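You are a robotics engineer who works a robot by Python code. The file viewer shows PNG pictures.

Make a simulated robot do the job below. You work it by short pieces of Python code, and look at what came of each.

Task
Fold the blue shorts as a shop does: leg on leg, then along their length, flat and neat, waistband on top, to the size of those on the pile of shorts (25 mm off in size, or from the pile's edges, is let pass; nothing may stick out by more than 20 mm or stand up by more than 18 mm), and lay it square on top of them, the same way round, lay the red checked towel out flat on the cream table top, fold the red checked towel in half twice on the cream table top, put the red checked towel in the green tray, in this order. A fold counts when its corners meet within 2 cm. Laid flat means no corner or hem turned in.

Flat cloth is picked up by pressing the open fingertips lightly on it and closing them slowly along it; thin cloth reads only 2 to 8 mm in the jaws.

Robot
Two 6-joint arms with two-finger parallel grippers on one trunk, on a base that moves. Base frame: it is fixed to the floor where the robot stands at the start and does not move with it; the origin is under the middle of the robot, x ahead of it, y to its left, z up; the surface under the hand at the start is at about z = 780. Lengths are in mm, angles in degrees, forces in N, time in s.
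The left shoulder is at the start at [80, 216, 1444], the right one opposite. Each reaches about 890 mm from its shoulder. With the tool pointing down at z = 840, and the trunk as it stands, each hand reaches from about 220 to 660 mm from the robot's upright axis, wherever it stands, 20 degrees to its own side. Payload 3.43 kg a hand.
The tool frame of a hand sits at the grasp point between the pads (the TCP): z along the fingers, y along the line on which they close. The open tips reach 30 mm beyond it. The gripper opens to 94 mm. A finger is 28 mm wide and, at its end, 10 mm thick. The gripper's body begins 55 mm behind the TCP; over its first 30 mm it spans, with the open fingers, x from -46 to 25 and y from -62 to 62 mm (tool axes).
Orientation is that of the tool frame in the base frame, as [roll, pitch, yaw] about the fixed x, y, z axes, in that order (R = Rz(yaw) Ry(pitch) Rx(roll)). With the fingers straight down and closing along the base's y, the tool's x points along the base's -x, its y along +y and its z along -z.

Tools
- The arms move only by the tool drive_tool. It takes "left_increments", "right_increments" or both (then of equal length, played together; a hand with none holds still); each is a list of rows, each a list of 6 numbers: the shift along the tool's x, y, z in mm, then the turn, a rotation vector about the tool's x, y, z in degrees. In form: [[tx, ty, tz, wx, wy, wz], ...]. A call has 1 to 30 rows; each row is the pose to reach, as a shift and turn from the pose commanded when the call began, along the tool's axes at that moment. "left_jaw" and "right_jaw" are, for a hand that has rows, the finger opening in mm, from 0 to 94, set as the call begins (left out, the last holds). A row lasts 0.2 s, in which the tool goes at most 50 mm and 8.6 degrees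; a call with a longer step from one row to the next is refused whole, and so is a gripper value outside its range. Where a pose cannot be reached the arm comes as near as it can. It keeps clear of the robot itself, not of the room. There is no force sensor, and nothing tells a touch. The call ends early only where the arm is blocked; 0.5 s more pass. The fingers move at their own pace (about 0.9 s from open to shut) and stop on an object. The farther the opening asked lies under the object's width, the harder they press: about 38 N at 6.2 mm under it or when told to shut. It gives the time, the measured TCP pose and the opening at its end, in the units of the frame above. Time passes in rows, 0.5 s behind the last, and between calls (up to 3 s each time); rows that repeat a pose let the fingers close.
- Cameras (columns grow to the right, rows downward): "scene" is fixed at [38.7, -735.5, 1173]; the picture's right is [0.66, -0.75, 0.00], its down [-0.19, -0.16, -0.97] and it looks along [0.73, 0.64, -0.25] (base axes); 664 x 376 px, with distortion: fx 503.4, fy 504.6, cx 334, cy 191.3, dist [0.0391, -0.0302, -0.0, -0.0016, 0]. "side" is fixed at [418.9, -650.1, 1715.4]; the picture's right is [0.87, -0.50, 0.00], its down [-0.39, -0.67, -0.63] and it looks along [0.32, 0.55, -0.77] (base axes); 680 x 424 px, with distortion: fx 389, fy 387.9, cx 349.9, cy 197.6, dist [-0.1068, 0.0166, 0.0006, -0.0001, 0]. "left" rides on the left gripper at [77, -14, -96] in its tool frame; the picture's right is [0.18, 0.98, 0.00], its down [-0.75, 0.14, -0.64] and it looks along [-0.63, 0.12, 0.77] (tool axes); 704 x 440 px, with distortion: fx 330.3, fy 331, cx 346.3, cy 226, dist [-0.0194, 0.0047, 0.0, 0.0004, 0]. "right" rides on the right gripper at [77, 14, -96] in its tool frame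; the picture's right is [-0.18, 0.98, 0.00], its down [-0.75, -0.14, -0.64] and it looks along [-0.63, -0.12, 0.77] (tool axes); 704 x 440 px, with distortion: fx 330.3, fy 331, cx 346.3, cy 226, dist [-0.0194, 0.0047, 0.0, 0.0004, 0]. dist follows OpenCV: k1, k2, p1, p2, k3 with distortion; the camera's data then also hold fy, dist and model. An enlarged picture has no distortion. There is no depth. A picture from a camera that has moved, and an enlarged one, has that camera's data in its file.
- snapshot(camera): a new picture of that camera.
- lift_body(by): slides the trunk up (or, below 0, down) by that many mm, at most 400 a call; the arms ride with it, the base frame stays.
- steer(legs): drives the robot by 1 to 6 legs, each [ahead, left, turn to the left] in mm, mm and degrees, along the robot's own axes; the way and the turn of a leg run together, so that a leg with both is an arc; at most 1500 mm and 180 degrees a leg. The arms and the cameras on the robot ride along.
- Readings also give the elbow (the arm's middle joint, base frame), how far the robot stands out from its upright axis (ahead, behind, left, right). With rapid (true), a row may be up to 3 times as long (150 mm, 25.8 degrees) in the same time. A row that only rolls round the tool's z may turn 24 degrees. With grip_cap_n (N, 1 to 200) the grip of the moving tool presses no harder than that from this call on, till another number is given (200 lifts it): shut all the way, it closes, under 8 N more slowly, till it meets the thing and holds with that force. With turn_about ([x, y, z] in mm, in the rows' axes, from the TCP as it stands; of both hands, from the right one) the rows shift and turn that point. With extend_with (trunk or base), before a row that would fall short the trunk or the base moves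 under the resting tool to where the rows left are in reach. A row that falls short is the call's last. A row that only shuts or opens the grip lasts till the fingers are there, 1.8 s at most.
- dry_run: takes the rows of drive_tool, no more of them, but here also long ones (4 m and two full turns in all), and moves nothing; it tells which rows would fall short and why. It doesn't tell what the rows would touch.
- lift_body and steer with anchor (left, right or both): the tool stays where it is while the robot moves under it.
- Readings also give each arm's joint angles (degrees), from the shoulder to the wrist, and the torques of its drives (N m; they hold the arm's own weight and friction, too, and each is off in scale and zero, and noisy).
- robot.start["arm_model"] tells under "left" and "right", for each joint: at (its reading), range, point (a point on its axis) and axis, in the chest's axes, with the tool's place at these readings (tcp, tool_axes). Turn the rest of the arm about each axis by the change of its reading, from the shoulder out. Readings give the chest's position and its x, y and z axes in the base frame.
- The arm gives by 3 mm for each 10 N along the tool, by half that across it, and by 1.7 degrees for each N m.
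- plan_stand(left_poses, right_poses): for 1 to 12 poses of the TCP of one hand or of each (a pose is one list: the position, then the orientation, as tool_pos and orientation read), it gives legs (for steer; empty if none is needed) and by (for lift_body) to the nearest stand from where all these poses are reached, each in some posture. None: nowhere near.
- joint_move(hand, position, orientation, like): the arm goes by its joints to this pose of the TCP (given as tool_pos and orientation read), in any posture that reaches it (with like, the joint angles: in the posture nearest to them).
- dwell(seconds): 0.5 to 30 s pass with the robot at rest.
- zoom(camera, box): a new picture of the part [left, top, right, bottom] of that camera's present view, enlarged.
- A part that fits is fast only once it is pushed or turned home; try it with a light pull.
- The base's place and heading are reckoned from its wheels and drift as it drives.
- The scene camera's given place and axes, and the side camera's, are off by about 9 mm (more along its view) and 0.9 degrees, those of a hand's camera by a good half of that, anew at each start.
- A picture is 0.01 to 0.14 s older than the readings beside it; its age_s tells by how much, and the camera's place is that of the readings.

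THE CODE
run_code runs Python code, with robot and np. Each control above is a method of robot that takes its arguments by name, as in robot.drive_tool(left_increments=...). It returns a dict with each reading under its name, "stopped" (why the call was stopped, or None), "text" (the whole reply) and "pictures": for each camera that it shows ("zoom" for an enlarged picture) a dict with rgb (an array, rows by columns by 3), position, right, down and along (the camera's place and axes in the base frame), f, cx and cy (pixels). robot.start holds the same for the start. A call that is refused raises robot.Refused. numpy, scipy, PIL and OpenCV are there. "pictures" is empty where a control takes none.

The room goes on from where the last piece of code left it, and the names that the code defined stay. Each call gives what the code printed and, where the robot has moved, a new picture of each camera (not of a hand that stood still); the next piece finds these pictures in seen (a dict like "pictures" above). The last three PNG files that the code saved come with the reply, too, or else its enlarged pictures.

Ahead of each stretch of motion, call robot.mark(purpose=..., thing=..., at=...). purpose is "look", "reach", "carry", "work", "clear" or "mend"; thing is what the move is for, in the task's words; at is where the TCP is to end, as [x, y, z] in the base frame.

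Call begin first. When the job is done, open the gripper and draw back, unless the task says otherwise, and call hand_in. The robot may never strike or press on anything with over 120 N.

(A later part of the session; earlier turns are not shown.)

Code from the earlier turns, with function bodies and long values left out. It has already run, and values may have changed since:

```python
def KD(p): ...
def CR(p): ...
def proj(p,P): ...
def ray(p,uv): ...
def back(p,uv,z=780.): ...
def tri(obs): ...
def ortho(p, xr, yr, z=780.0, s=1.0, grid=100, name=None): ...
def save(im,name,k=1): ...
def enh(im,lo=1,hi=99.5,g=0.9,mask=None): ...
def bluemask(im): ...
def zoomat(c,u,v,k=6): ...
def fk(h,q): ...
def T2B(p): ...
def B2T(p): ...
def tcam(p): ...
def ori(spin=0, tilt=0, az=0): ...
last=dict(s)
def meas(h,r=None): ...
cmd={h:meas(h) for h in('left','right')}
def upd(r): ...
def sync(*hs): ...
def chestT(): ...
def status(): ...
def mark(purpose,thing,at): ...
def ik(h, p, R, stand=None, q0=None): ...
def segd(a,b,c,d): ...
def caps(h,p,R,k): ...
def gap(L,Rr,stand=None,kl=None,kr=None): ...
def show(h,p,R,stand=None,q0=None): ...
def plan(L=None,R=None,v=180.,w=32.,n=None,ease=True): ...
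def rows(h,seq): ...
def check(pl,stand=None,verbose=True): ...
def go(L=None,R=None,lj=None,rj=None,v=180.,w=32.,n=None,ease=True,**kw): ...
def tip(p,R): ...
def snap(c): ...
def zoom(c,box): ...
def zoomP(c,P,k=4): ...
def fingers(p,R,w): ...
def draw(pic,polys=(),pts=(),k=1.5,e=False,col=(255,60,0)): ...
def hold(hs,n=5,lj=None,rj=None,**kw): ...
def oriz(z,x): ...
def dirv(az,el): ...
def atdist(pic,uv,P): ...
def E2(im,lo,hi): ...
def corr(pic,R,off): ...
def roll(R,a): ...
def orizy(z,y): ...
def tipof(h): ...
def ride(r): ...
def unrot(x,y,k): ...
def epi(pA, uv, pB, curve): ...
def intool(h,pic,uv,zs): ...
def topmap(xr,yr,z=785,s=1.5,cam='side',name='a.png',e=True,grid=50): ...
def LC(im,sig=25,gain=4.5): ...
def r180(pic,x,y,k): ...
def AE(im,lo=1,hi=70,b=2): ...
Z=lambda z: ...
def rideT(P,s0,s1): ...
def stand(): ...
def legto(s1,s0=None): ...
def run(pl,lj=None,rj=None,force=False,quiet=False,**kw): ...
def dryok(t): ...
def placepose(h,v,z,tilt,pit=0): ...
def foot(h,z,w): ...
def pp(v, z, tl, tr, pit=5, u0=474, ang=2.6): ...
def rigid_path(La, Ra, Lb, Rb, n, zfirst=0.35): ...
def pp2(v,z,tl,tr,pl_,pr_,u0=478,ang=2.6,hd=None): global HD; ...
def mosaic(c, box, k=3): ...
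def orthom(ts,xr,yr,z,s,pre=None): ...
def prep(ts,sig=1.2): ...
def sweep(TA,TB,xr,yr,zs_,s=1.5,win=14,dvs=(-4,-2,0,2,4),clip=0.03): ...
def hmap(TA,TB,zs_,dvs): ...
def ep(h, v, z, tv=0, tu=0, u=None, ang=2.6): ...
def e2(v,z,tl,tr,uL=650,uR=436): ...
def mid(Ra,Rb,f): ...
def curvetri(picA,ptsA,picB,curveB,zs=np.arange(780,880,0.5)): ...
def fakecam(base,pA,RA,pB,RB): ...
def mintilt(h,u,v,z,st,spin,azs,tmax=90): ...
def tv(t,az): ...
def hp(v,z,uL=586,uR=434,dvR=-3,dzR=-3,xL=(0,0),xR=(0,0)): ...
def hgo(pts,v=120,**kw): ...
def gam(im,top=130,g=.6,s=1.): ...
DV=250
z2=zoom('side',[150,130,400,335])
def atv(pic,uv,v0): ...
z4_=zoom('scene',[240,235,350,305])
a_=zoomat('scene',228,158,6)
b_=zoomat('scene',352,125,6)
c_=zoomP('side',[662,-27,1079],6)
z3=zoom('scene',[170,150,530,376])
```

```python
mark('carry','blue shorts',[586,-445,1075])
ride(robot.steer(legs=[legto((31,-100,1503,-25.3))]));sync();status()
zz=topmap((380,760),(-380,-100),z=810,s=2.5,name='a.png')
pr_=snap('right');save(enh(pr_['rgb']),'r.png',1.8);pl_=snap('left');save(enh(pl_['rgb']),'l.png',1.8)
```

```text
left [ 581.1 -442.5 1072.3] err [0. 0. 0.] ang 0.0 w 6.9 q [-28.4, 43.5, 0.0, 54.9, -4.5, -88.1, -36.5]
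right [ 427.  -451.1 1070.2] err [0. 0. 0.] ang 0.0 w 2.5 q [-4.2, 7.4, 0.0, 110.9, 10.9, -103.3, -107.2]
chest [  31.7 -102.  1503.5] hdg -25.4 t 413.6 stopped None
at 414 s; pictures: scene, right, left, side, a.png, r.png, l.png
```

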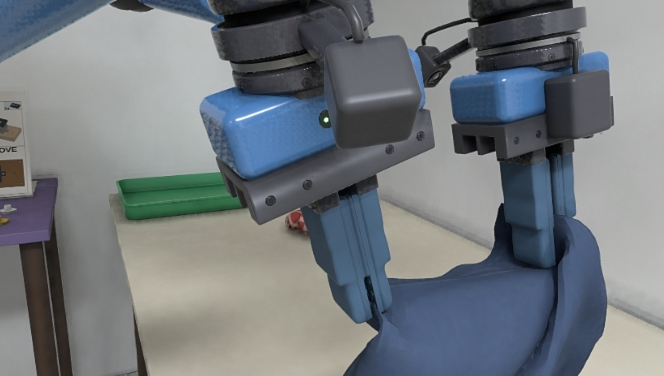

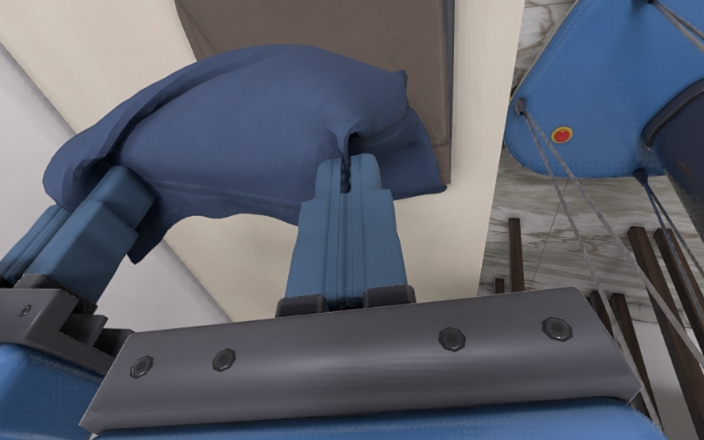

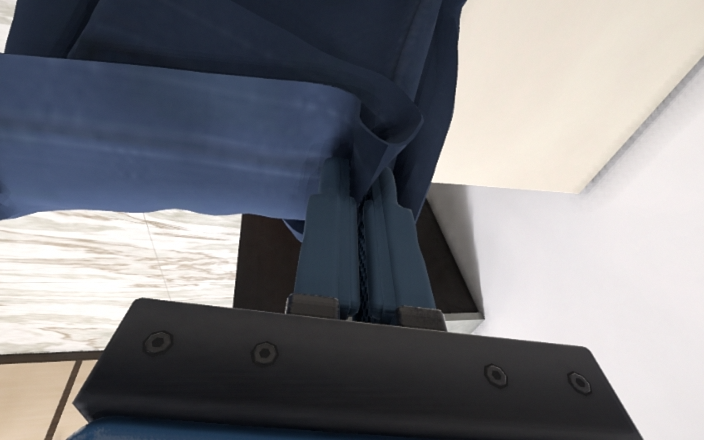

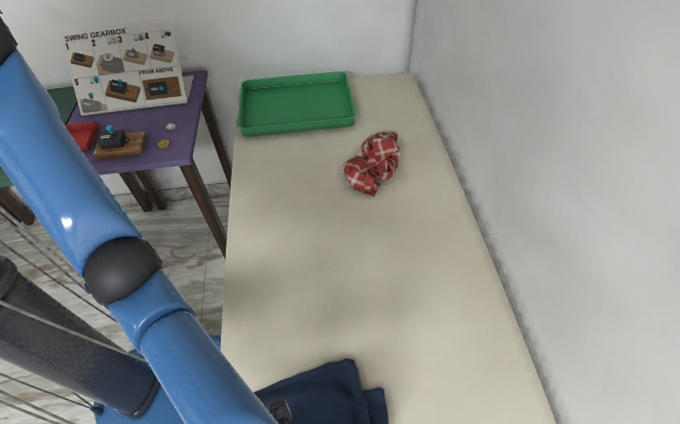

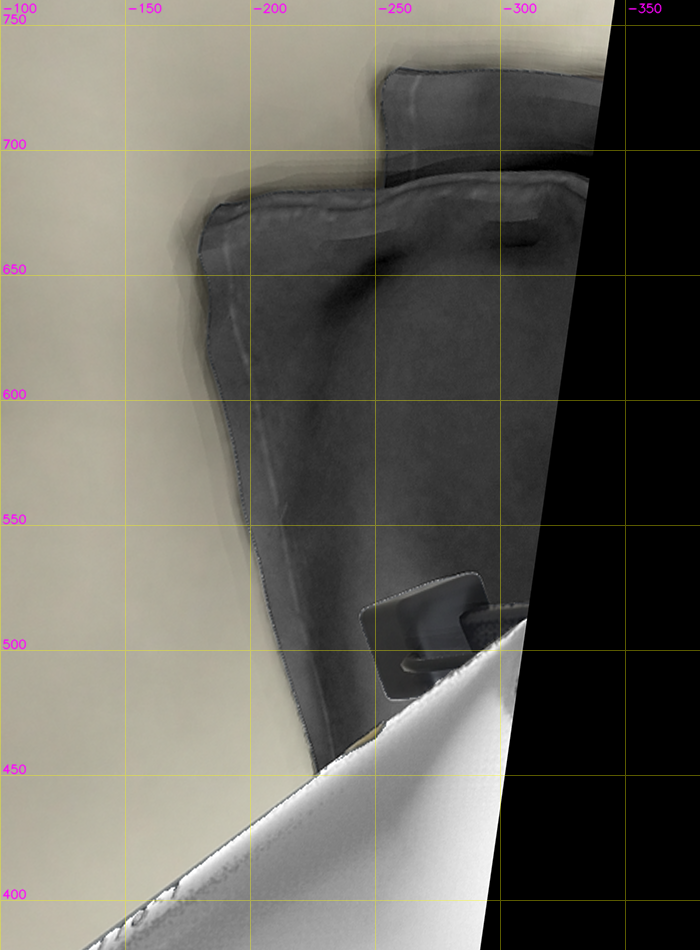

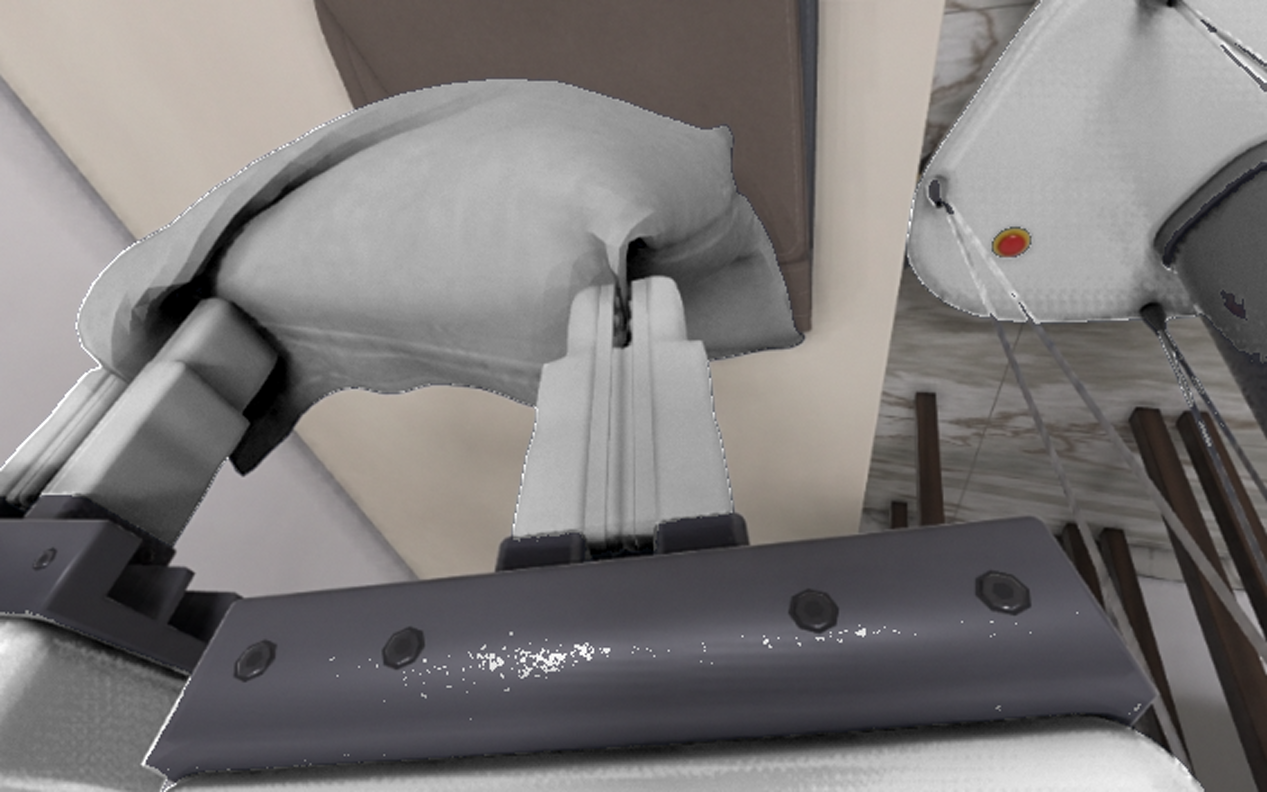

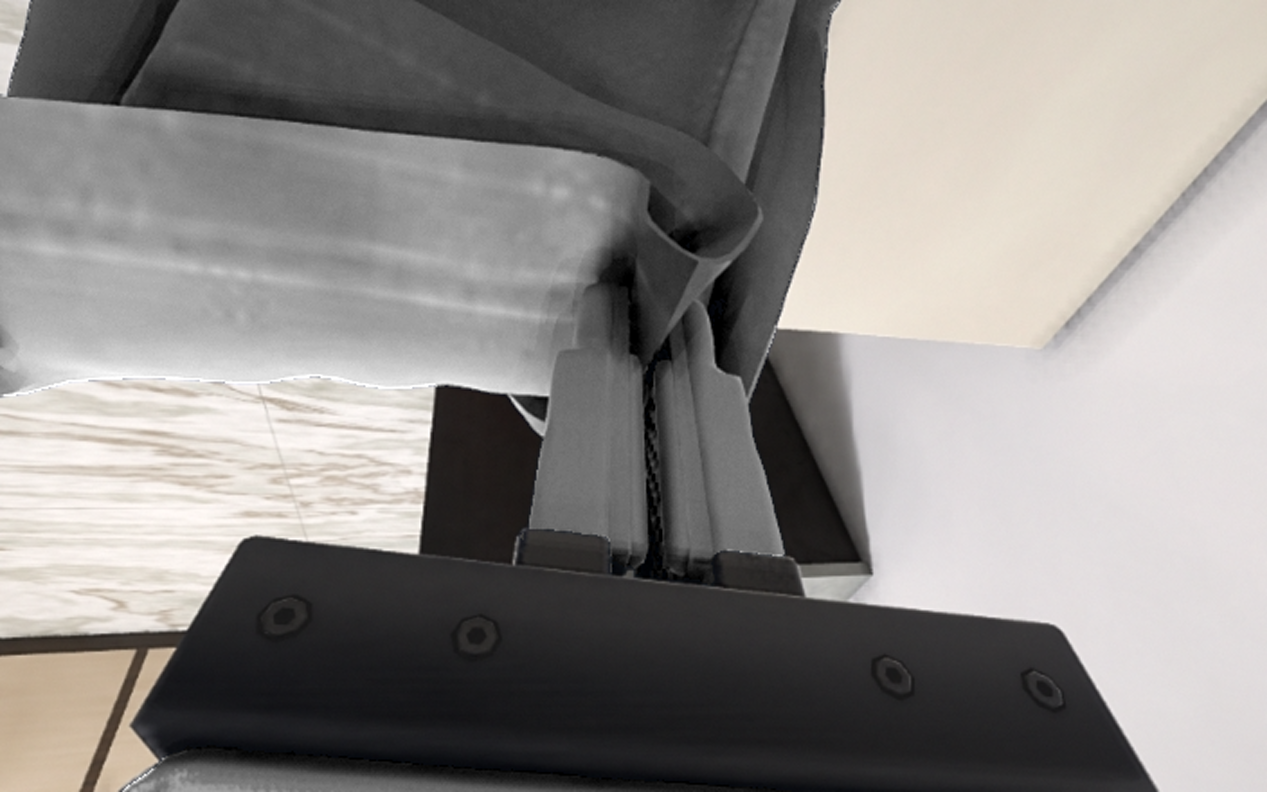

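```python
res=[]
for tl in (45,55,65):
  for al in (-20,0,15,30):
    a=tip([586,-440,1070],ori(-90,tl,al));kl=ik('left',*a)
    if not kl['ok'] or kl['margin']<6: print('L no',tl,al,np.round(kl['q']));continue
    best=None
    for tr in (20,35,50,60):
      for ar in (-30,0,30,60,90):
        b=tip([434,-445,1067],ori(90,tr,ar));kr=ik('right',*b)
        if kr['ok'] and kr['margin']>6 and kr['q'][1]>-12:
            g_=gap(a,b,kl=kl,kr=kr)
            if g_>12: res.append((tl,al,tr,ar,round(g_),np.round(kl['q']).astype(int).tolist(),np.round(kr['q']).astype(int).tolist()))
for r_ in res: print(r_)
```

```text
L no 45 30 [-42.  56.   0.  23. -45. -88. -18.]
L no 55 30 [-44.  54.   0.  23. -54. -90. -14.]
L no 65 30 [-46.  52.   0.  23. -63. -93. -11.]
(45, -20, 50, 30, 23, [-37, 24, 0, 81, -30, -71, -27], [12, -2, 0, 113, 45, -87, -120])
(45, -20, 50, 60, 21, [-37, 24, 0, 81, -30, -71, -27], [14, 13, 0, 95, 53, -108, -112])
(45, -20, 60, 30, 24, [-37, 24, 0, 81, -30, -71, -27], [16, -4, 0, 109, 56, -82, -128])
(45, -20, 60, 60, 23, [-37, 24, 0, 81, -30, -71, -27], [17, 13, 0, 89, 62, -106, -116])
(45, 0, 60, 30, 16, [-40, 33, 0, 67, -41, -80, -24], [16, -4, 0, 109, 56, -82, -128])
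(45, 0, 60, 60, 15, [-40, 33, 0, 67, -41, -80, -24], [17, 13, 0, 89, 62, -106, -116])
at 414 s; pictures: none, as the robot has not moved
```

```python
for st in ((32,-205,1503,-25),(50,-205,1503,-35),(70,-205,1503,-45)):
  print(st)
  for tl,al in ((50,-10),(55,0),(60,10),(55,20),(65,0)):
    a=tip([586,-480,1135],ori(-90,tl,al));kl=ik('left',*a,st)
    if not kl['ok'] or kl['margin']<6: print('  L no',tl,al,np.round(kl['q']));continue
    best=[]
    for tr in (35,50,60,70):
      for ar in (-30,0,20,40,60):
        b=tip([434,-485,1132],ori(90,tr,ar));kr=ik('right',*b,st)
        if kr['ok'] and kr['margin']>5 and kr['q'][1]>-12 and kr['q'][0]>-50:
            best.append((round(gap(a,b,kl=kl,kr=kr)),tr,ar))
    print('  ',tl,al,np.round(kl['q']).astype(int).tolist(),sorted(best)[::-1][:5])
```

```text
(32, -205, 1503, -25)
   50 -10 [-37, 20, 0, 97, -38, -83, -35] [(13, 70, 40), (12, 70, 60), (12, 60, 40), (10, 60, 60), (10, 50, 40)]
   55 0 [-41, 22, 0, 90, -49, -85, -32] [(5, 70, 40), (3, 70, 60), (2, 60, 60), (-4, 60, 40), (-21, 50, 40)]
   60 10 [-43, 26, 0, 81, -58, -89, -31] [(-6, 70, 60), (-21, 60, 60), (-23, 70, 40), (-39, 60, 40), (-55, 50, 40)]
   55 20 [-42, 33, 0, 73, -55, -97, -34] [(-14, 70, 60), (-16, 70, 40), (-32, 60, 60), (-33, 60, 40), (-48, 50, 40)]
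   65 0 [-43, 20, 0, 88, -59, -78, -26] [(-3, 70, 60), (-3, 60, 60), (-5, 70, 40), (-17, 60, 40), (-29, 50, 40)]
(50, -205, 1503, -35)
   50 -10 [-31, 13, 0, 107, -39, -87, -34] [(13, 70, 40), (12, 70, 60), (12, 60, 40), (12, 60, 20), (10, 60, 60)]
   55 0 [-34, 16, 0, 100, -50, -89, -33] [(5, 70, 40), (3, 70, 60), (2, 60, 60), (-4, 60, 40), (-7, 50, 60)]
   60 10 [-37, 19, 0, 92, -59, -93, -32] [(-6, 70, 60), (-21, 60, 60), (-23, 70, 40), (-37, 50, 60), (-39, 60, 40)]
   55 20 [-36, 26, 0, 85, -57, -102, -37] [(-14, 70, 60), (-17, 70, 40), (-32, 60, 60), (-33, 60, 40), (-43, 60, 20)]
   65 0 [-37, 13, 0, 97, -60, -83, -26] [(-3, 70, 60), (-3, 60, 60), (-5, 70, 40), (-13, 50, 60), (-17, 60, 40)]
(70, -205, 1503, -45)
   50 -10 [-24, 6, 0, 116, -41, -91, -34] [(14, 70, 20), (13, 70, 40), (12, 70, 60), (12, 60, 40), (12, 60, 20)]
   55 0 [-28, 9, 0, 110, -52, -94, -33] [(5, 70, 40), (3, 70, 60), (2, 60, 60), (-4, 60, 40), (-6, 70, 20)]
   60 10 [-30, 13, 0, 101, -61, -98, -33] [(-6, 70, 60), (-21, 60, 60), (-23, 70, 40), (-37, 70, 20), (-37, 50, 60)]
   55 20 [-29, 19, 0, 96, -59, -107, -39] [(-14, 70, 60), (-18, 70, 40), (-27, 70, 20), (-32, 60, 60), (-35, 60, 40)]
   65 0 [-31, 6, 0, 106, -62, -87, -26] [(-3, 70, 60), (-3, 60, 60), (-5, 70, 40), (-13, 50, 60), (-17, 60, 40)]
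at 414 s; pictures: none, as the robot has not moved
```

```python
def hq(v,z,tl,tr,uL=586,uR=434,dvR=-3,dzR=-3): return tip([uL,v,z],ori(-90,*tl)),tip([uR,v+dvR,z+dzR],ori(90,*tr))
P=[hq(-420,1085,(28,-22),(42,32)),hq(-392,1122,(50,-12),(56,40))]
mark('carry','blue shorts',P[-1][0][0])
go(L=[a for a,b in P],R=[b for a,b in P],v=100,w=28)
zz=topmap((380,760),(-380,-100),z=815,s=2.5,name='a.png')
pr_=snap('right');save(enh(pr_['rgb']),'r.png',1.5);pl_=snap('left');save(enh(pl_['rgb']),'l.png',1.5)
```

```text
left rows 10 margin 26 (j6 row 2) Dmax 629 elbow zmin 1177 dq 7 q end [-37.  20.   0.  94. -37. -80. -32.]
right rows 10 margin 13 (j6 row 0) Dmax 443 elbow zmin 1140 dq 6 q end [   9.   -1.    0.  117.   53.  -93. -110.]
arm gap 12 row 9
left [ 561.7 -383.4 1143.5] err [-1.8  3.8  2.2] ang 1.2 w 6.9 q [-37.2, 20.7, 0.0, 94.4, -36.1, -81.0, -32.9]
right [ 417.2 -410.  1135.8] err [2.2 1.  0. ] ang 0.7 w 2.8 q [9.0, -0.4, 0.0, 117.5, 52.6, -92.7, -109.4]
chest [  30.3  -98.3 1503.5] hdg -25.4 t 416.7 stopped None
at 417 s; pictures: scene, right, left, side, a.png, r.png, l.png
```

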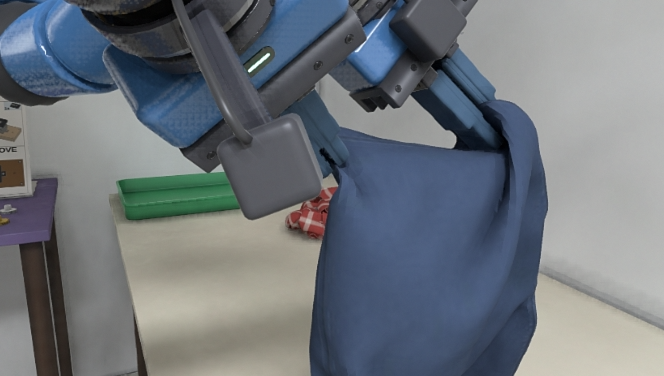

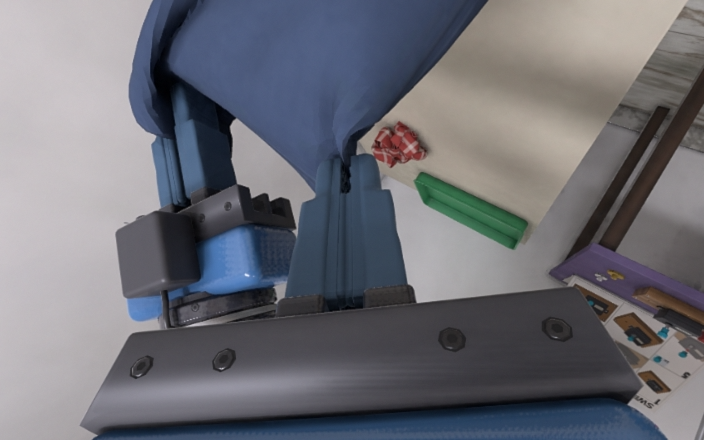

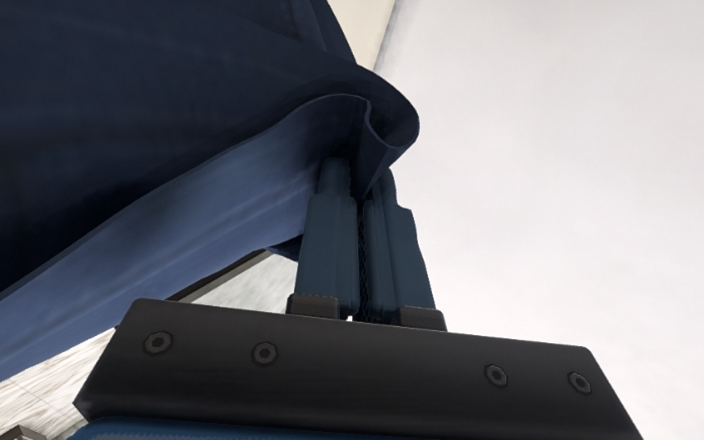

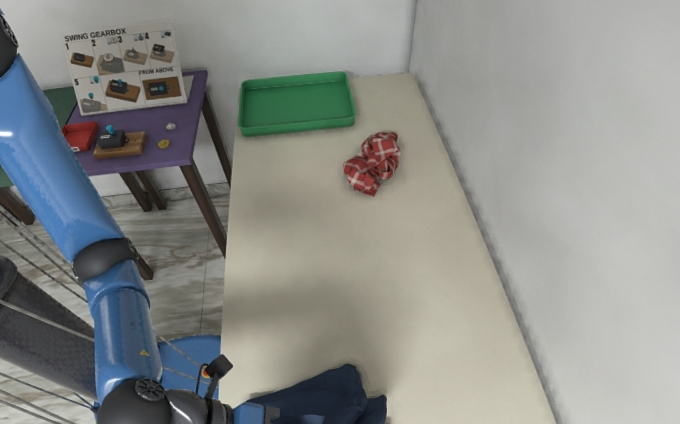

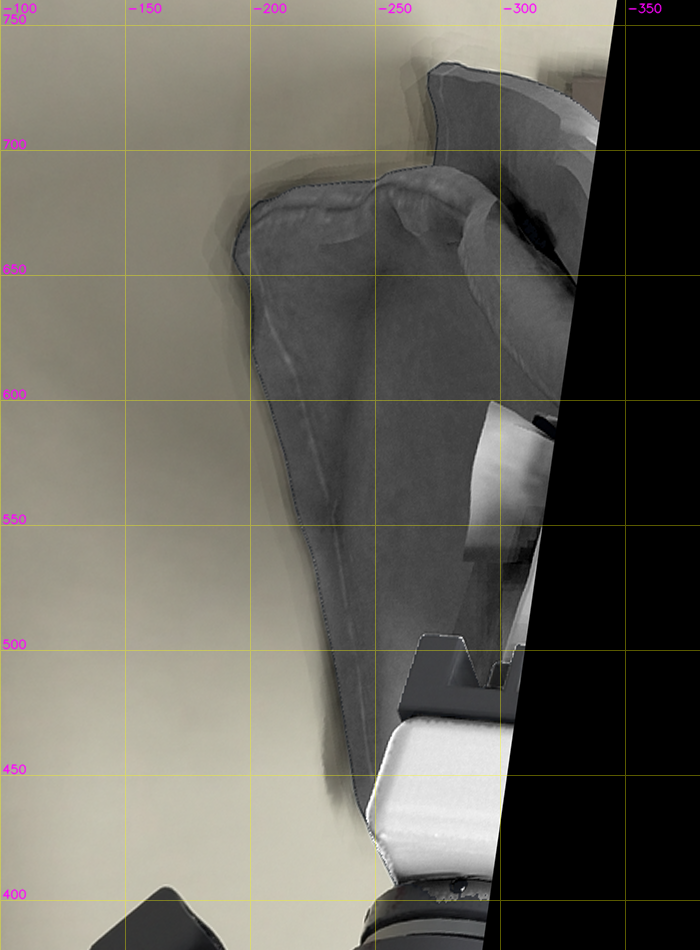

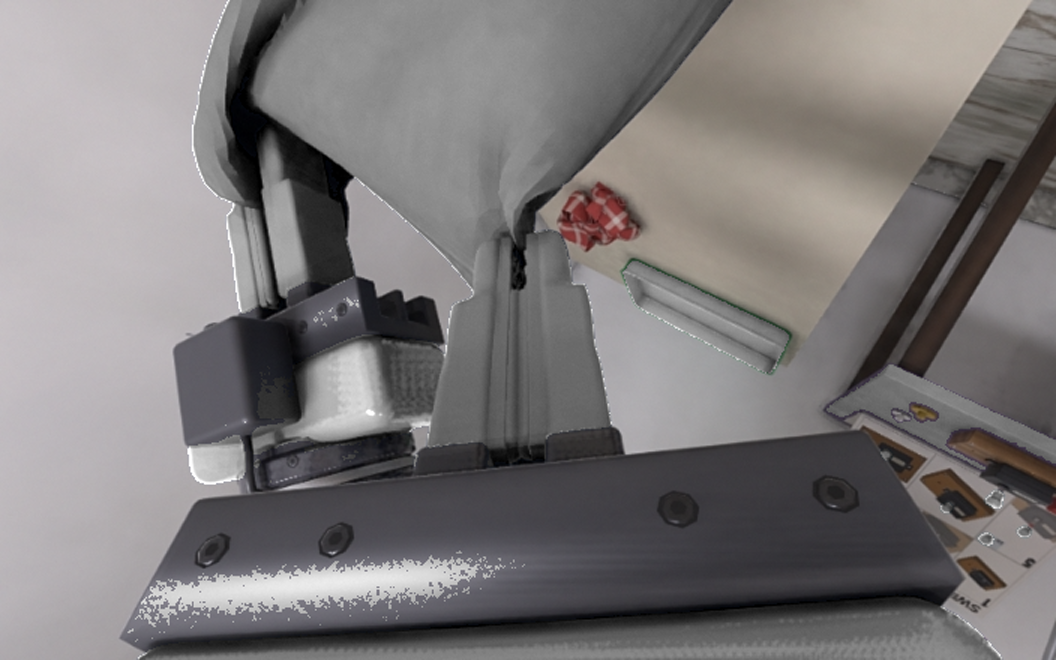

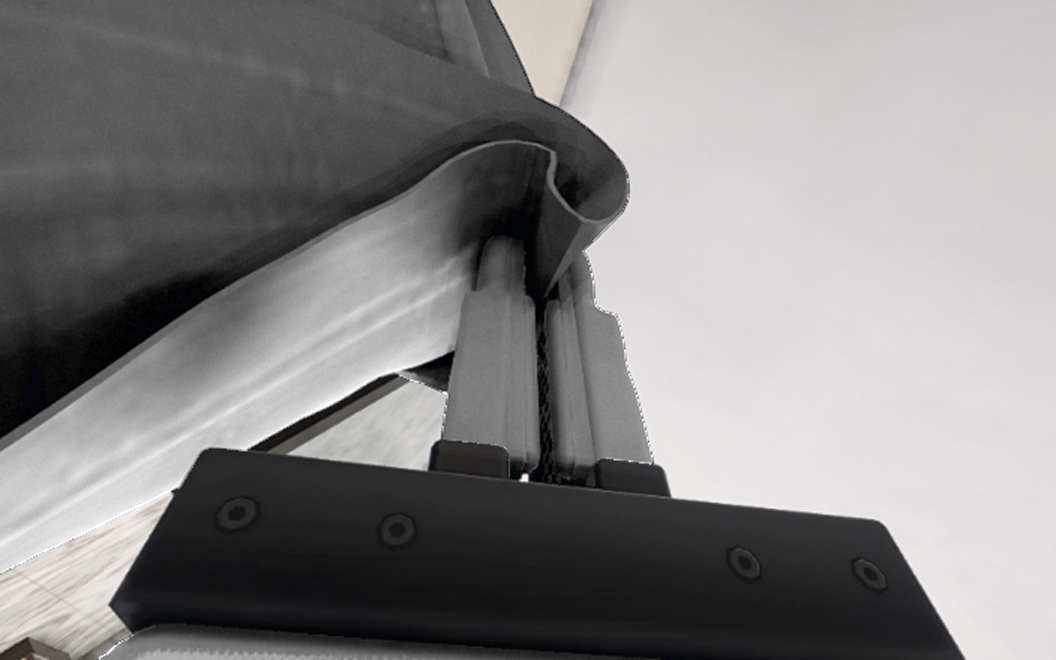

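```python
ps_=snap('side');sc=snap('scene')
print('purple corner',tri([(ps_,(191,163)),(sc,(50,232))]),[back(ps_,(191,163),z).round() for z in (700,750,800)],[back(ps_,(47,178),z).round() for z in (750,)])
print('leg foot',back(ps_,(228,262),0).round(),back(ps_,(150,280),0).round())
print(last['text'].split('stands out')[1][:40])
for st in ((60,-200,1400,-10),(60,-200,1400,0),(100,-200,1400,-10),(60,-150,1400,-20),(100,-100,1400,-25)):
  print(st)
  for tl,al in ((60,90),(60,60),(45,60),(45,90),(30,90),(60,30)):
    a=tip([586,-155,815],ori(-90,tl,al));kl=ik('left',*a,st)
    if not kl['ok'] or kl['margin']<6: print('  L no',tl,al,np.round(kl['q']),round(kl['D']));continue
    best=[]
    for tr in (30,45,60,70):
      for ar in (20,40,60,90):
        b=tip([434,-158,812],ori(90,tr,ar));kr=ik('right',*b,st)
        if kr['ok'] and kr['margin']>5 and kr['q'][1]>-12 and kr['q'][0]>-52:
            best.append((round(gap(a,b,kl=kl,kr=kr)),tr,ar))
    print('  ',tl,al,np.round(kl['q']).astype(int).tolist(),sorted(best)[::-1][:5])
```

```text
purple corner (array([238.9, 493.2, 827.8]), [4.4, 4.4]) [array([188., 625., 700.]), array([210., 573., 750.]), array([231., 520., 800.])] [array([-322.,  581.,  750.])]
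leg foot [157. 612.   0.] [-234.  557.    0.]
: [637.0, 380.0, 380.0, 367.0]
chest pos
(60, -200, 1400, -10)
  L no 60 90 [ -31.   38.    0.   23.  -43. -105.  -44.] 717
   60 60 [-37, 21, 0, 49, -56, -94, -34] [(-26, 70, 90), (-37, 45, 60), (-50, 60, 90), (-69, 30, 40), (-81, 30, 90)]
   45 60 [-32, 15, 0, 67, -44, -93, -46] [(-3, 45, 60), (-20, 70, 90), (-26, 60, 90), (-39, 45, 90), (-46, 30, 40)]
   45 90 [-28, 34, 0, 37, -35, -101, -49] [(42, 45, 60), (5, 30, 40), (4, 70, 90), (0, 45, 90), (-1, 60, 90)]
   30 90 [-23, 23, 0, 62, -25, -102, -58] [(38, 45, 60), (18, 70, 90), (9, 30, 60), (8, 60, 90), (8, 30, 40)]
   60 30 [-38, 1, 0, 76, -62, -73, -25] [(-36, 70, 90), (-52, 60, 90), (-73, 45, 60), (-75, 30, 90), (-82, 45, 90)]
(60, -200, 1400, 0)
  L no 60 90 [ -40.   40.    0.   23.  -44. -106.  -46.] 747
   60 60 [-45, 33, 0, 29, -57, -88, -28] [(-26, 70, 90), (-49, 60, 90), (-49, 30, 20), (-76, 30, 60), (-78, 45, 90)]
   45 60 [-41, 23, 0, 55, -44, -89, -44] [(-20, 70, 90), (-26, 60, 90), (-38, 45, 90), (-50, 30, 60), (-52, 30, 20)]
  L no 45 90 [-37.  42.   0.  23. -35. -96. -47.] 699
   30 90 [-33, 33, 0, 46, -25, -96, -56] [(18, 70, 90), (15, 30, 60), (10, 30, 20), (8, 60, 90), (-1, 45, 90)]
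   60 30 [-45, 8, 0, 68, -63, -70, -25] [(-36, 70, 90), (-52, 60, 90), (-75, 30, 90), (-82, 45, 90), (-85, 30, 60)]
(100, -200, 1400, -10)
  L no 60 90 [ -34.   37.    0.   23.  -40. -106.  -40.] 695
   60 60 [-41, 15, 0, 57, -55, -99, -35] [(-26, 70, 90), (-50, 60, 90), (-77, 30, 60), (-80, 45, 90), (-84, 30, 90)]
   45 60 [-36, 10, 0, 74, -43, -97, -44] [(-20, 70, 90), (-26, 60, 90), (-38, 45, 90), (-47, 30, 60), (-75, 30, 90)]
   45 90 [-31, 25, 0, 52, -34, -107, -50] [(4, 70, 90), (0, 45, 90), (-1, 60, 90), (-6, 30, 60), (-36, 30, 90)]
   30 90 [-26, 17, 0, 71, -25, -106, -57] [(18, 70, 90), (14, 30, 60), (8, 60, 90), (-1, 45, 90), (-9, 30, 90)]
   60 30 [-43, -3, 0, 81, -62, -78, -23] [(-36, 70, 90), (-52, 60, 90), (-75, 30, 90), (-82, 45, 90), (-88, 30, 60)]
(60, -150, 1400, -20)
  L no 60 90 [ -25.   38.    0.   23.  -40. -108.  -40.] 713
   60 60 [-32, 21, 0, 49, -54, -98, -31] [(14, 70, 60), (5, 60, 60), (-26, 70, 90), (-30, 45, 60), (-49, 60, 90)]
   45 60 [-28, 15, 0, 68, -43, -97, -42] [(30, 70, 60), (24, 60, 60), (3, 45, 60), (-20, 70, 90), (-26, 60, 90)]
   45 90 [-23, 31, 0, 42, -33, -104, -47] [(56, 70, 60), (50, 60, 60), (42, 45, 60), (14, 30, 40), (5, 30, 60)]
   30 90 [-18, 21, 0, 65, -24, -105, -54] [(62, 70, 60), (52, 60, 60), (38, 45, 60), (22, 30, 60), (22, 30, 40)]
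   60 30 [-35, 1, 0, 76, -61, -79, -22] [(-36, 70, 90), (-38, 70, 60), (-52, 60, 90), (-54, 60, 60), (-71, 45, 60)]
(100, -100, 1400, -25)
  L no 60 90 [ -27.   38.    0.   23.  -34. -111.  -35.] 707
   60 60 [-36, 21, 0, 49, -50, -104, -27] [(-26, 70, 90), (-39, 30, 40), (-47, 60, 90), (-56, 30, 60), (-70, 45, 90)]
   45 60 [-31, 14, 0, 69, -41, -103, -36] [(-17, 30, 40), (-20, 70, 90), (-26, 60, 90), (-28, 30, 60), (-32, 45, 90)]
  L no 45 90 [ -25.   28.    0.   47.  -29. -110.  -42.] 653
  L no 30 90 [ -21.   18.    0.   70.  -22. -109.  -47.] 601
   60 30 [-40, 2, 0, 75, -60, -88, -16] [(-36, 70, 90), (-52, 60, 90), (-75, 30, 90), (-82, 45, 90), (-84, 30, 40)]
at 417 s; pictures: none, as the robot has not moved
```

```python
cv_=stand()[1]
P=[hq(cv_-210,1175,(46,-18),(54,42)),hq(cv_-130,1222,(47,-20),(53,44)),hq(cv_-60,1250,(48,-22),(53,45))]
for a,b in P: show('left',*a);show('right',*b);print(gap(a,b))
mark('mend','blue shorts',[560,195,1270])
go(L=[a for a,b in P],R=[b for a,b in P],v=130,w=28)
r=ride(robot.steer(legs=[legto((31,245,1503,-25.3))]));sync();status();print(r['stopped'])
```

```text
left [ 565. -302. 1196.] q [-29.  14.   0. 116. -25. -90. -45.] margin 25(j6) D 427 elbow z 1162 OK
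right [ 416. -328. 1190.] q [ -4.  -1.   0. 129.  47. -95. -93.] margin 18(j4) D 360 elbow z 1141 OK
19.870644571663334
left [ 565. -221. 1242.] q [-20.  11.   0. 132. -18. -98. -55.] margin 15(j4) D 348 elbow z 1154 OK
right [ 417. -248. 1237.] q [-19.   3.   0. 136.  39. -97. -77.] margin 11(j4) D 325 elbow z 1144 OK
19.426613554489023
left [ 565. -150. 1270.] q [  -9.    8.    0.  142.   -9. -103.  -62.] margin 5(j4) D 293 elbow z 1150 OK
right [ 417. -178. 1265.] q [-32.   7.   0. 138.  30. -98. -66.] margin 9(j4) D 315 elbow z 1149 OK
19.392988962964182
left rows 12 margin 5 (j4 row 11) Dmax 509 elbow zmin 1150 dq 6 q end [  -9.    8.    0.  142.   -9. -103.  -62.]
right rows 12 margin 9 (j4 row 11) Dmax 412 elbow zmin 1141 dq 4 q end [-32.   7.   0. 138.  30. -98. -66.]
arm gap 13 row 0
left [ 562.9 -145.6 1271.8] err [-2.4  4.3  1.7] ang 0.8 w 6.8 q [-8.3, 8.5, 0.0, 143.2, -8.9, -104.8, -62.4]
right [ 417.5 -176.8 1264.6] err [ 0.5  1.5 -0.5] ang 0.9 w 2.7 q [-32.9, 7.1, 0.0, 138.3, 28.6, -97.3, -65.5]
chest [  30.3  -97.8 1503.5] hdg -25.4 t 420.1 stopped None
left [ 562.1  192.2 1272.2] err [0. 0. 0.] ang 0.0 w 6.8 q [-8.4, 8.5, 0.0, 143.1, -9.0, -104.8, -62.4]
right [ 418.9  161.7 1264.5] err [0. 0. 0.] ang 0.0 w 2.7 q [-32.9, 7.1, 0.0, 138.3, 28.6, -97.4, -65.5]
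chest [  30.5  239.6 1503.9] hdg -25.4 t 423.4 stopped None
None
at 424 s; pictures: scene, right, left, side
```

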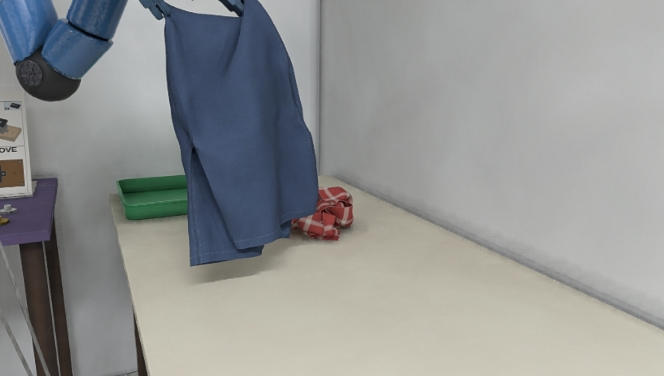

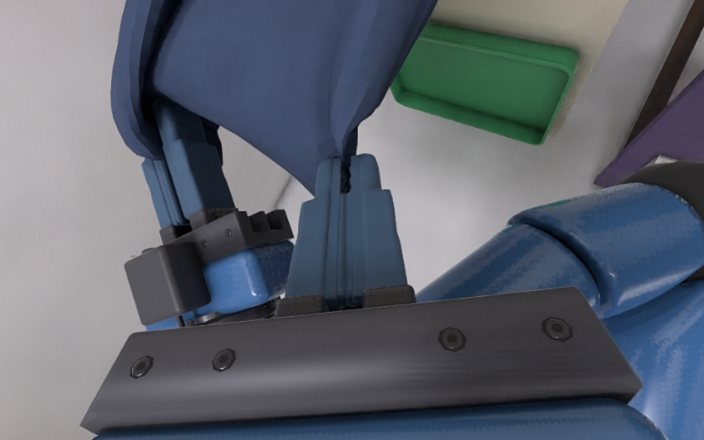

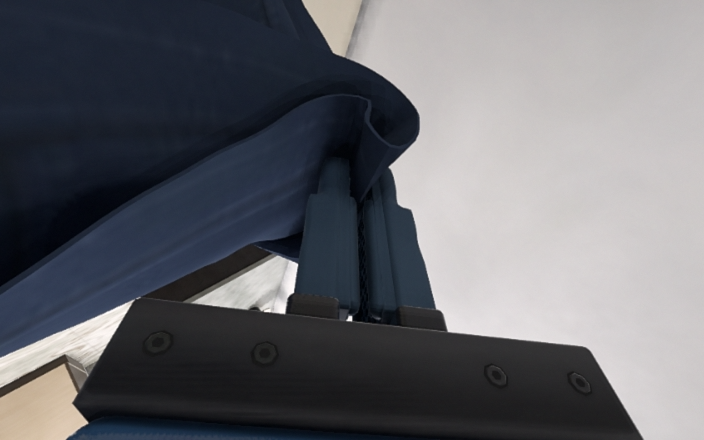

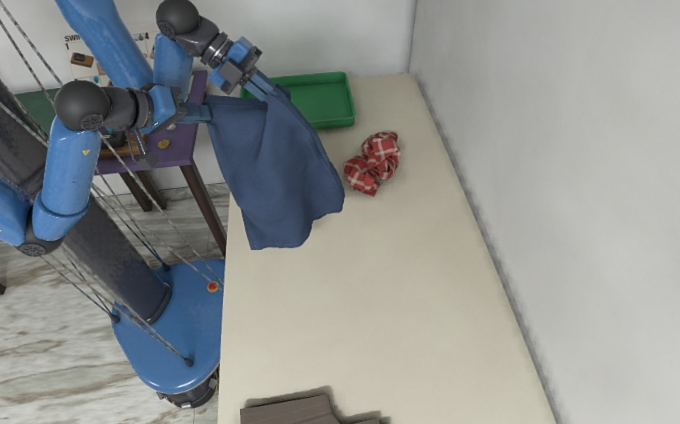

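```python
P=[hq(105,1182,(36,-28),(42,32)),hq(0,1085,(17,-35),(22,15)),hq(-105,985,(4,-40),(12,10))]
st2=(55,-55,1503,-22)
Q=[hq(-200,905,(0,0),(12,10)),hq(-268,868,(4,90),(14,20))]
for a,b in P: show('left',*a);show('right',*b);print(gap(a,b))
print()
for a,b in P[-1:]+Q: show('left',*a,st2);show('right',*b,st2);print(gap(a,b,st2))
```

```text
left [ 570.  113. 1206.] q [ -15.   13.    0.  126.   -8. -103.  -53.] margin 12(j6) D 378 elbow z 1159 OK
right [ 417.   91. 1201.] q [-27.   2.   0. 136.  20. -99. -78.] margin 11(j4) D 327 elbow z 1143 OK
39.49784835862562
left [ 579.    5. 1114.] q [ -22.   26.    0.   91.   -4. -101.  -44.] margin 14(j6) D 529 elbow z 1196 OK
right [ 423.   -6. 1110.] q [ -19.    4.    0.  122.    8. -105.  -93.] margin 10(j6) D 397 elbow z 1145 OK
17.762729608449575
left [ 584. -104. 1015.] q [-27.  55.   0.  23.  -1. -74. -37.] margin 21(j4) D 685 elbow z 1324 NO
right [ 428. -109. 1011.] q [  -7.    7.    0.  101.    6.  -97. -107.] margin 18(j6) D 493 elbow z 1149 OK
14.941504465197596

left [ 584. -104. 1015.] q [  -8.   11.    0.   97.    1. -104.  -60.] margin 11(j6) D 507 elbow z 1155 OK
right [ 428. -109. 1011.] q [-48.   4.   0. 104.  -3. -97. -64.] margin 18(j6) D 477 elbow z 1145 OK
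8.935050924486887
left [ 586. -200.  935.] q [-18.  23.   0.  66.   0. -89. -50.] margin 26(j6) D 611 elbow z 1183 OK
right [ 428. -204.  931.] q [-34.  -2.   0.  97.  -0. -83. -78.] margin 32(j6) D 507 elbow z 1140 OK
20.61997101012038
left [ 586. -270.  898.] q [-25.  42.   0.  25.  -3. -70. -42.] margin 23(j4) D 680 elbow z 1259 NO
right [ 427. -273.  894.] q [-21.  -3.   0.  92.   5. -75. -92.] margin 40(j6) D 528 elbow z 1139 OK
23.551791410136858
at 424 s; pictures: none, as the robot has not moved
```

```python
P=[hq(105,1182,(36,-28),(42,32)),hq(10,1095,(19,-35),(28,15)),hq(-75,1015,(8,-40),(22,8))]
st2=(62,-85,1503,-20)
for a,b in P[-1:]: show('left',*a);show('left',*a,st2);show('right',*b,st2);print(gap(a,b),gap(a,b,st2))
mark('mend','blue shorts',[586,-268,898])
go(L=[a for a,b in P],R=[b for a,b in P],v=130,w=28)
save(enh(zoom('side',[180,200,460,400])['rgb']),'a.png',1.6)
```

```text
left [ 583.  -72. 1045.] q [-26.  41.   0.  55.  -2. -88. -39.] margin 27(j6) D 637 elbow z 1253 OK
left [ 583.  -72. 1045.] q [  -2.    6.    0.  109.    3. -107.  -67.] margin 8(j6) D 457 elbow z 1147 OK
right [ 423.  -80. 1040.] q [-58.   3.   0. 110. -11. -93. -54.] margin 22(j6) D 454 elbow z 1143 OK
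28.747736502615723 5.299234593366208
left rows 15 margin 6 (j4 row 0) Dmax 637 elbow zmin 1152 dq 9 q end [-26.  41.   0.  55.  -2. -88. -39.]
right rows 15 margin 9 (j4 row 0) Dmax 446 elbow zmin 1142 dq 3 q end [  -9.    1.    0.  111.    9.  -92. -105.]
arm gap 21 row 0
left [ 582.1  -70.5 1046.6] err [-0.7  1.8  1.9] ang 0.2 w 6.8 q [-25.9, 40.5, 0.0, 55.6, -1.6, -88.4, -38.9]
right [ 423.4  -78.8 1040.1] err [0.5 0.7 0.3] ang 0.5 w 2.7 q [-8.7, 1.0, 0.0, 111.8, 9.1, -92.1, -104.5]
chest [  30.5  241.7 1503.6] hdg -25.4 t 427.9 stopped None
at 428 s; pictures: scene, right, left, side, a.png
```

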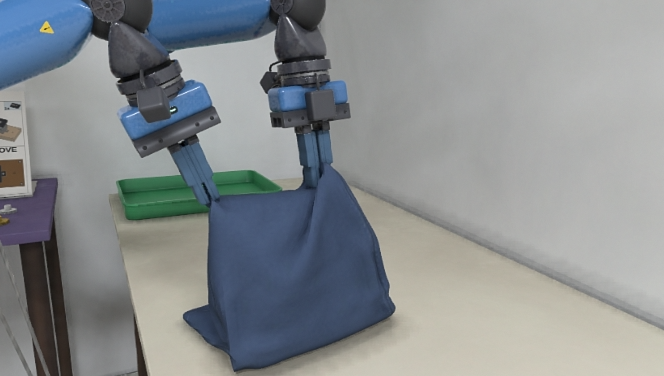

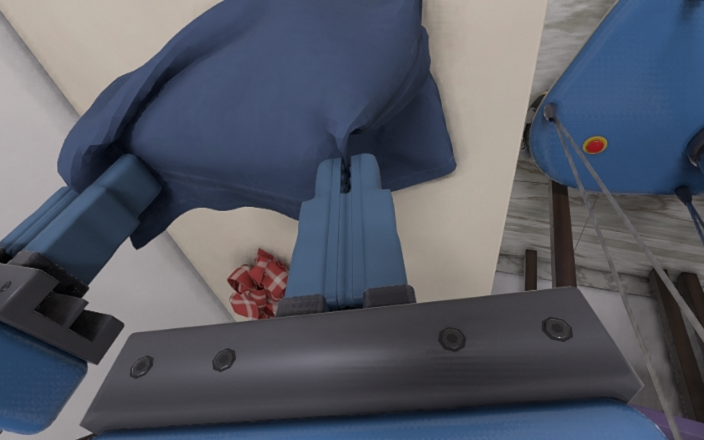

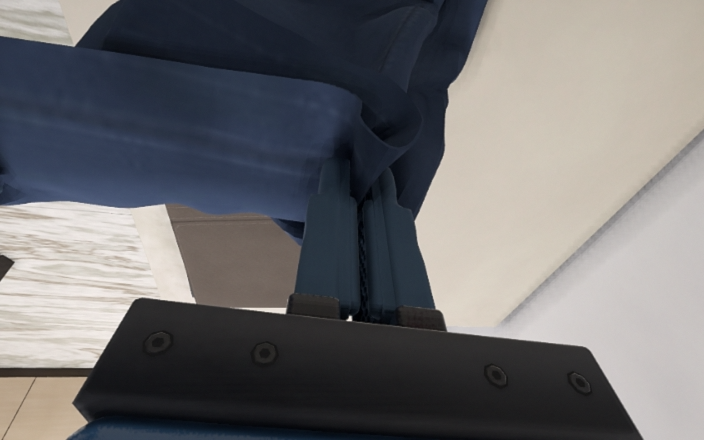

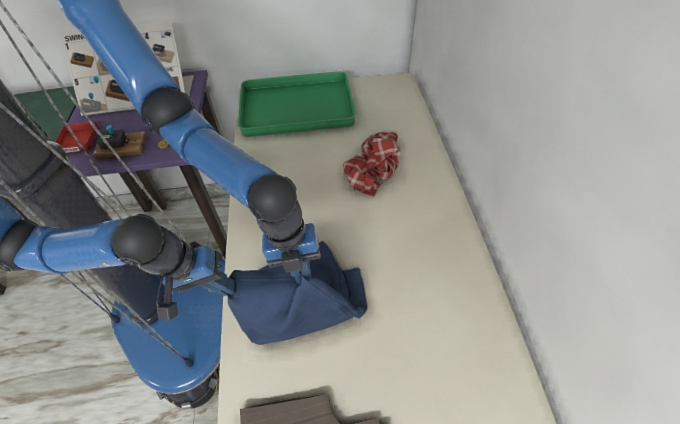

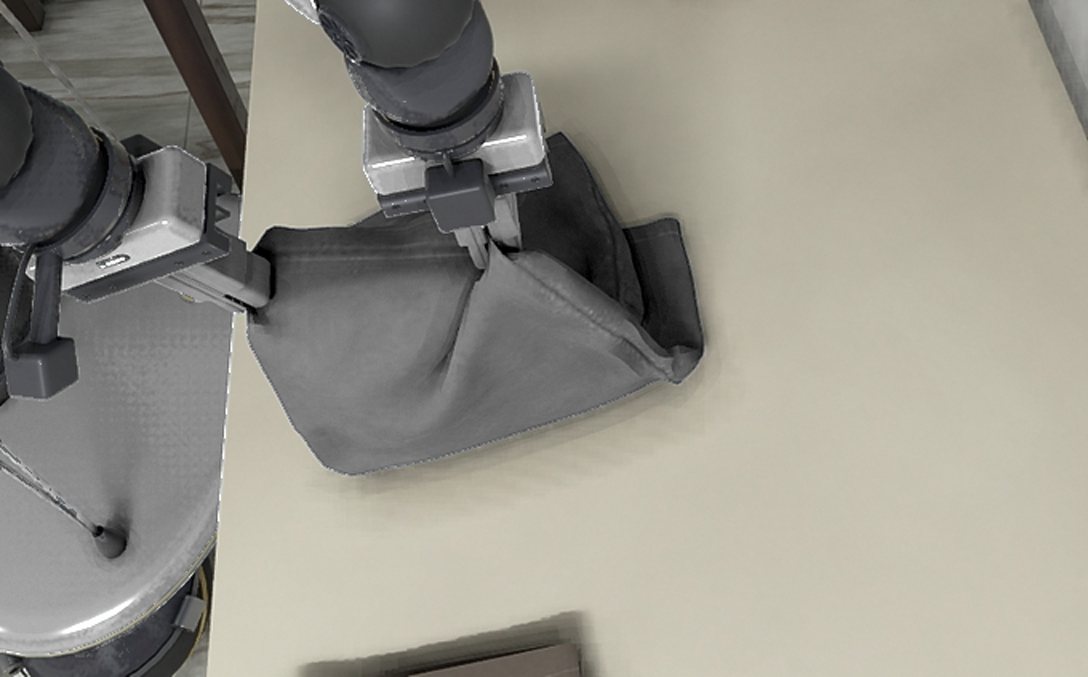

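```python
ride(robot.steer(legs=[legto((31,155,1503,-25.4))]));sync()
st2=(75,-90,1503,-25)
show('left',*cmd['left'],st2);show('right',*cmd['right'],st2);print(gap(cmd['left'],cmd['right'],st2))
Q=[hq(-240,925,(0,0),(18,10)),hq(-300,872,(0,0),(14,15))]
for a,b in Q: show('left',*a,st2);show('right',*b,st2);print(gap(a,b,st2))
r=upd(robot.steer(legs=[legto(st2)],anchor='both'));sync();status();print(r['stopped'])
```

```text
left [ 582. -163. 1042.] q [  -9.    8.    0.  107.    1. -106.  -56.] margin 9(j6) D 467 elbow z 1149 OK
right [ 424. -169. 1039.] q [-51.  -4.   0. 116.  -7. -91. -65.] margin 24(j6) D 423 elbow z 1139 OK
28.308745580626038
left [ 586. -240.  955.] q [-17.  18.   0.  77.   0. -95. -48.] margin 20(j6) D 580 elbow z 1170 OK
right [ 425. -245.  951.] q [-37.  -7.   0. 105.  -1. -80. -78.] margin 35(j6) D 475 elbow z 1139 OK
31.52772681254605
left [ 586. -300.  902.] q [-22.  28.   0.  51.   0. -80. -43.] margin 35(j6) D 645 elbow z 1201 OK
right [ 427. -305.  898.] q [-25.  -5.   0.  94.   4. -76. -90.] margin 39(j6) D 519 elbow z 1139 OK
23.462050091332003
left [ 577.7 -156.  1045.7] err [0. 0. 0.] ang 0.0 w 6.8 q [-9.3, 7.7, 0.0, 107.0, 1.0, -106.9, -55.7]
right [ 420.4 -163.5 1041.4] err [0. 0. 0.] ang 0.0 w 2.7 q [-50.2, -3.9, 0.0, 117.1, -6.6, -91.3, -66.2]
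chest [  70.6  -80.5 1503. ] hdg -24.9 t 436.0 stopped None
None
at 436 s; pictures: scene, right, left, side
```

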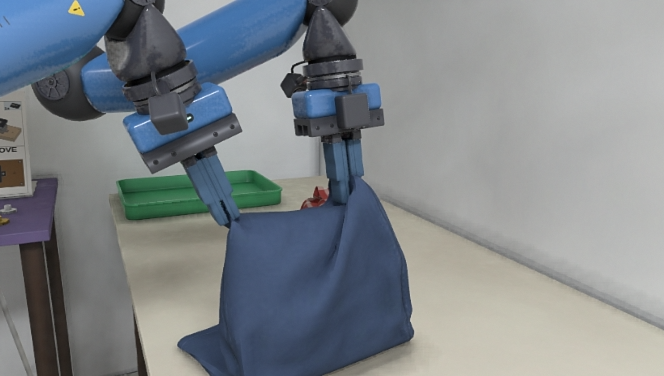

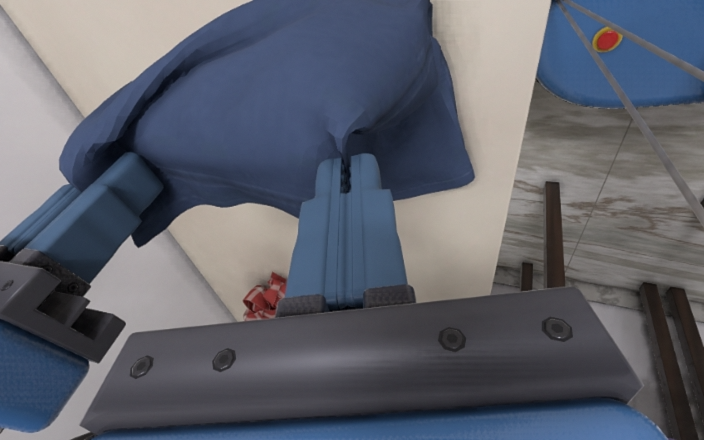

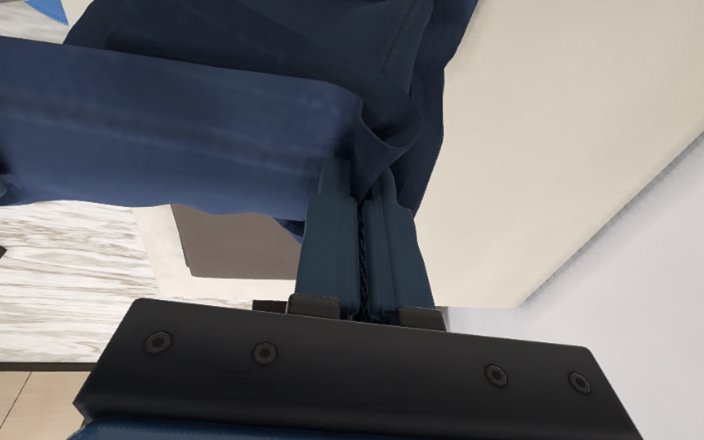

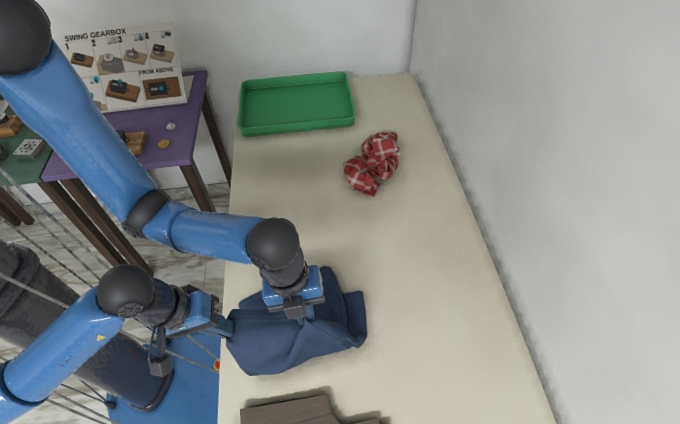

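```python
Q=[hq(-255,965,(5,-45),(20,10)),hq(-325,905,(4,-45),(16,15)),hq(-352,872,(6,-45),(14,15))]
mark('mend','blue shorts',Q[-1][0][0])
go(L=[a for a,b in Q],R=[b for a,b in Q],v=120,w=28)
zz=topmap((380,760),(-380,140),z=795,s=2.2,name='a.png')
pr_=snap('right');save(enh(pr_['rgb']),'r.png',1.5);pl_=snap('left');save(enh(pl_['rgb']),'l.png',1.5)
```

```text
left rows 12 margin 9 (j6 row 0) Dmax 666 elbow zmin 1151 dq 8 q end [-26.  35.   0.  39.  -1. -68. -39.]
right rows 12 margin 24 (j6 row 0) Dmax 525 elbow zmin 1139 dq 4 q end [ -15.   -3.    0.   92.    6.  -76. -101.]
arm gap 16 row 11
left [ 582.7 -351.3  900.9] err [-1.1 -1.5 -0.9] ang 0.5 w 6.8 q [-26.5, 35.6, 0.0, 37.9, -0.7, -68.1, -38.7]
right [ 427.2 -358.2  897.7] err [ 0.2 -1.3 -0.4] ang 0.3 w 2.7 q [-14.6, -3.7, 0.0, 92.6, 6.3, -76.1, -101.1]
chest [  71.6  -81.4 1502.8] hdg -24.9 t 439.3 stopped None
at 439 s; pictures: scene, right, left, side, a.png, r.png, l.png
```

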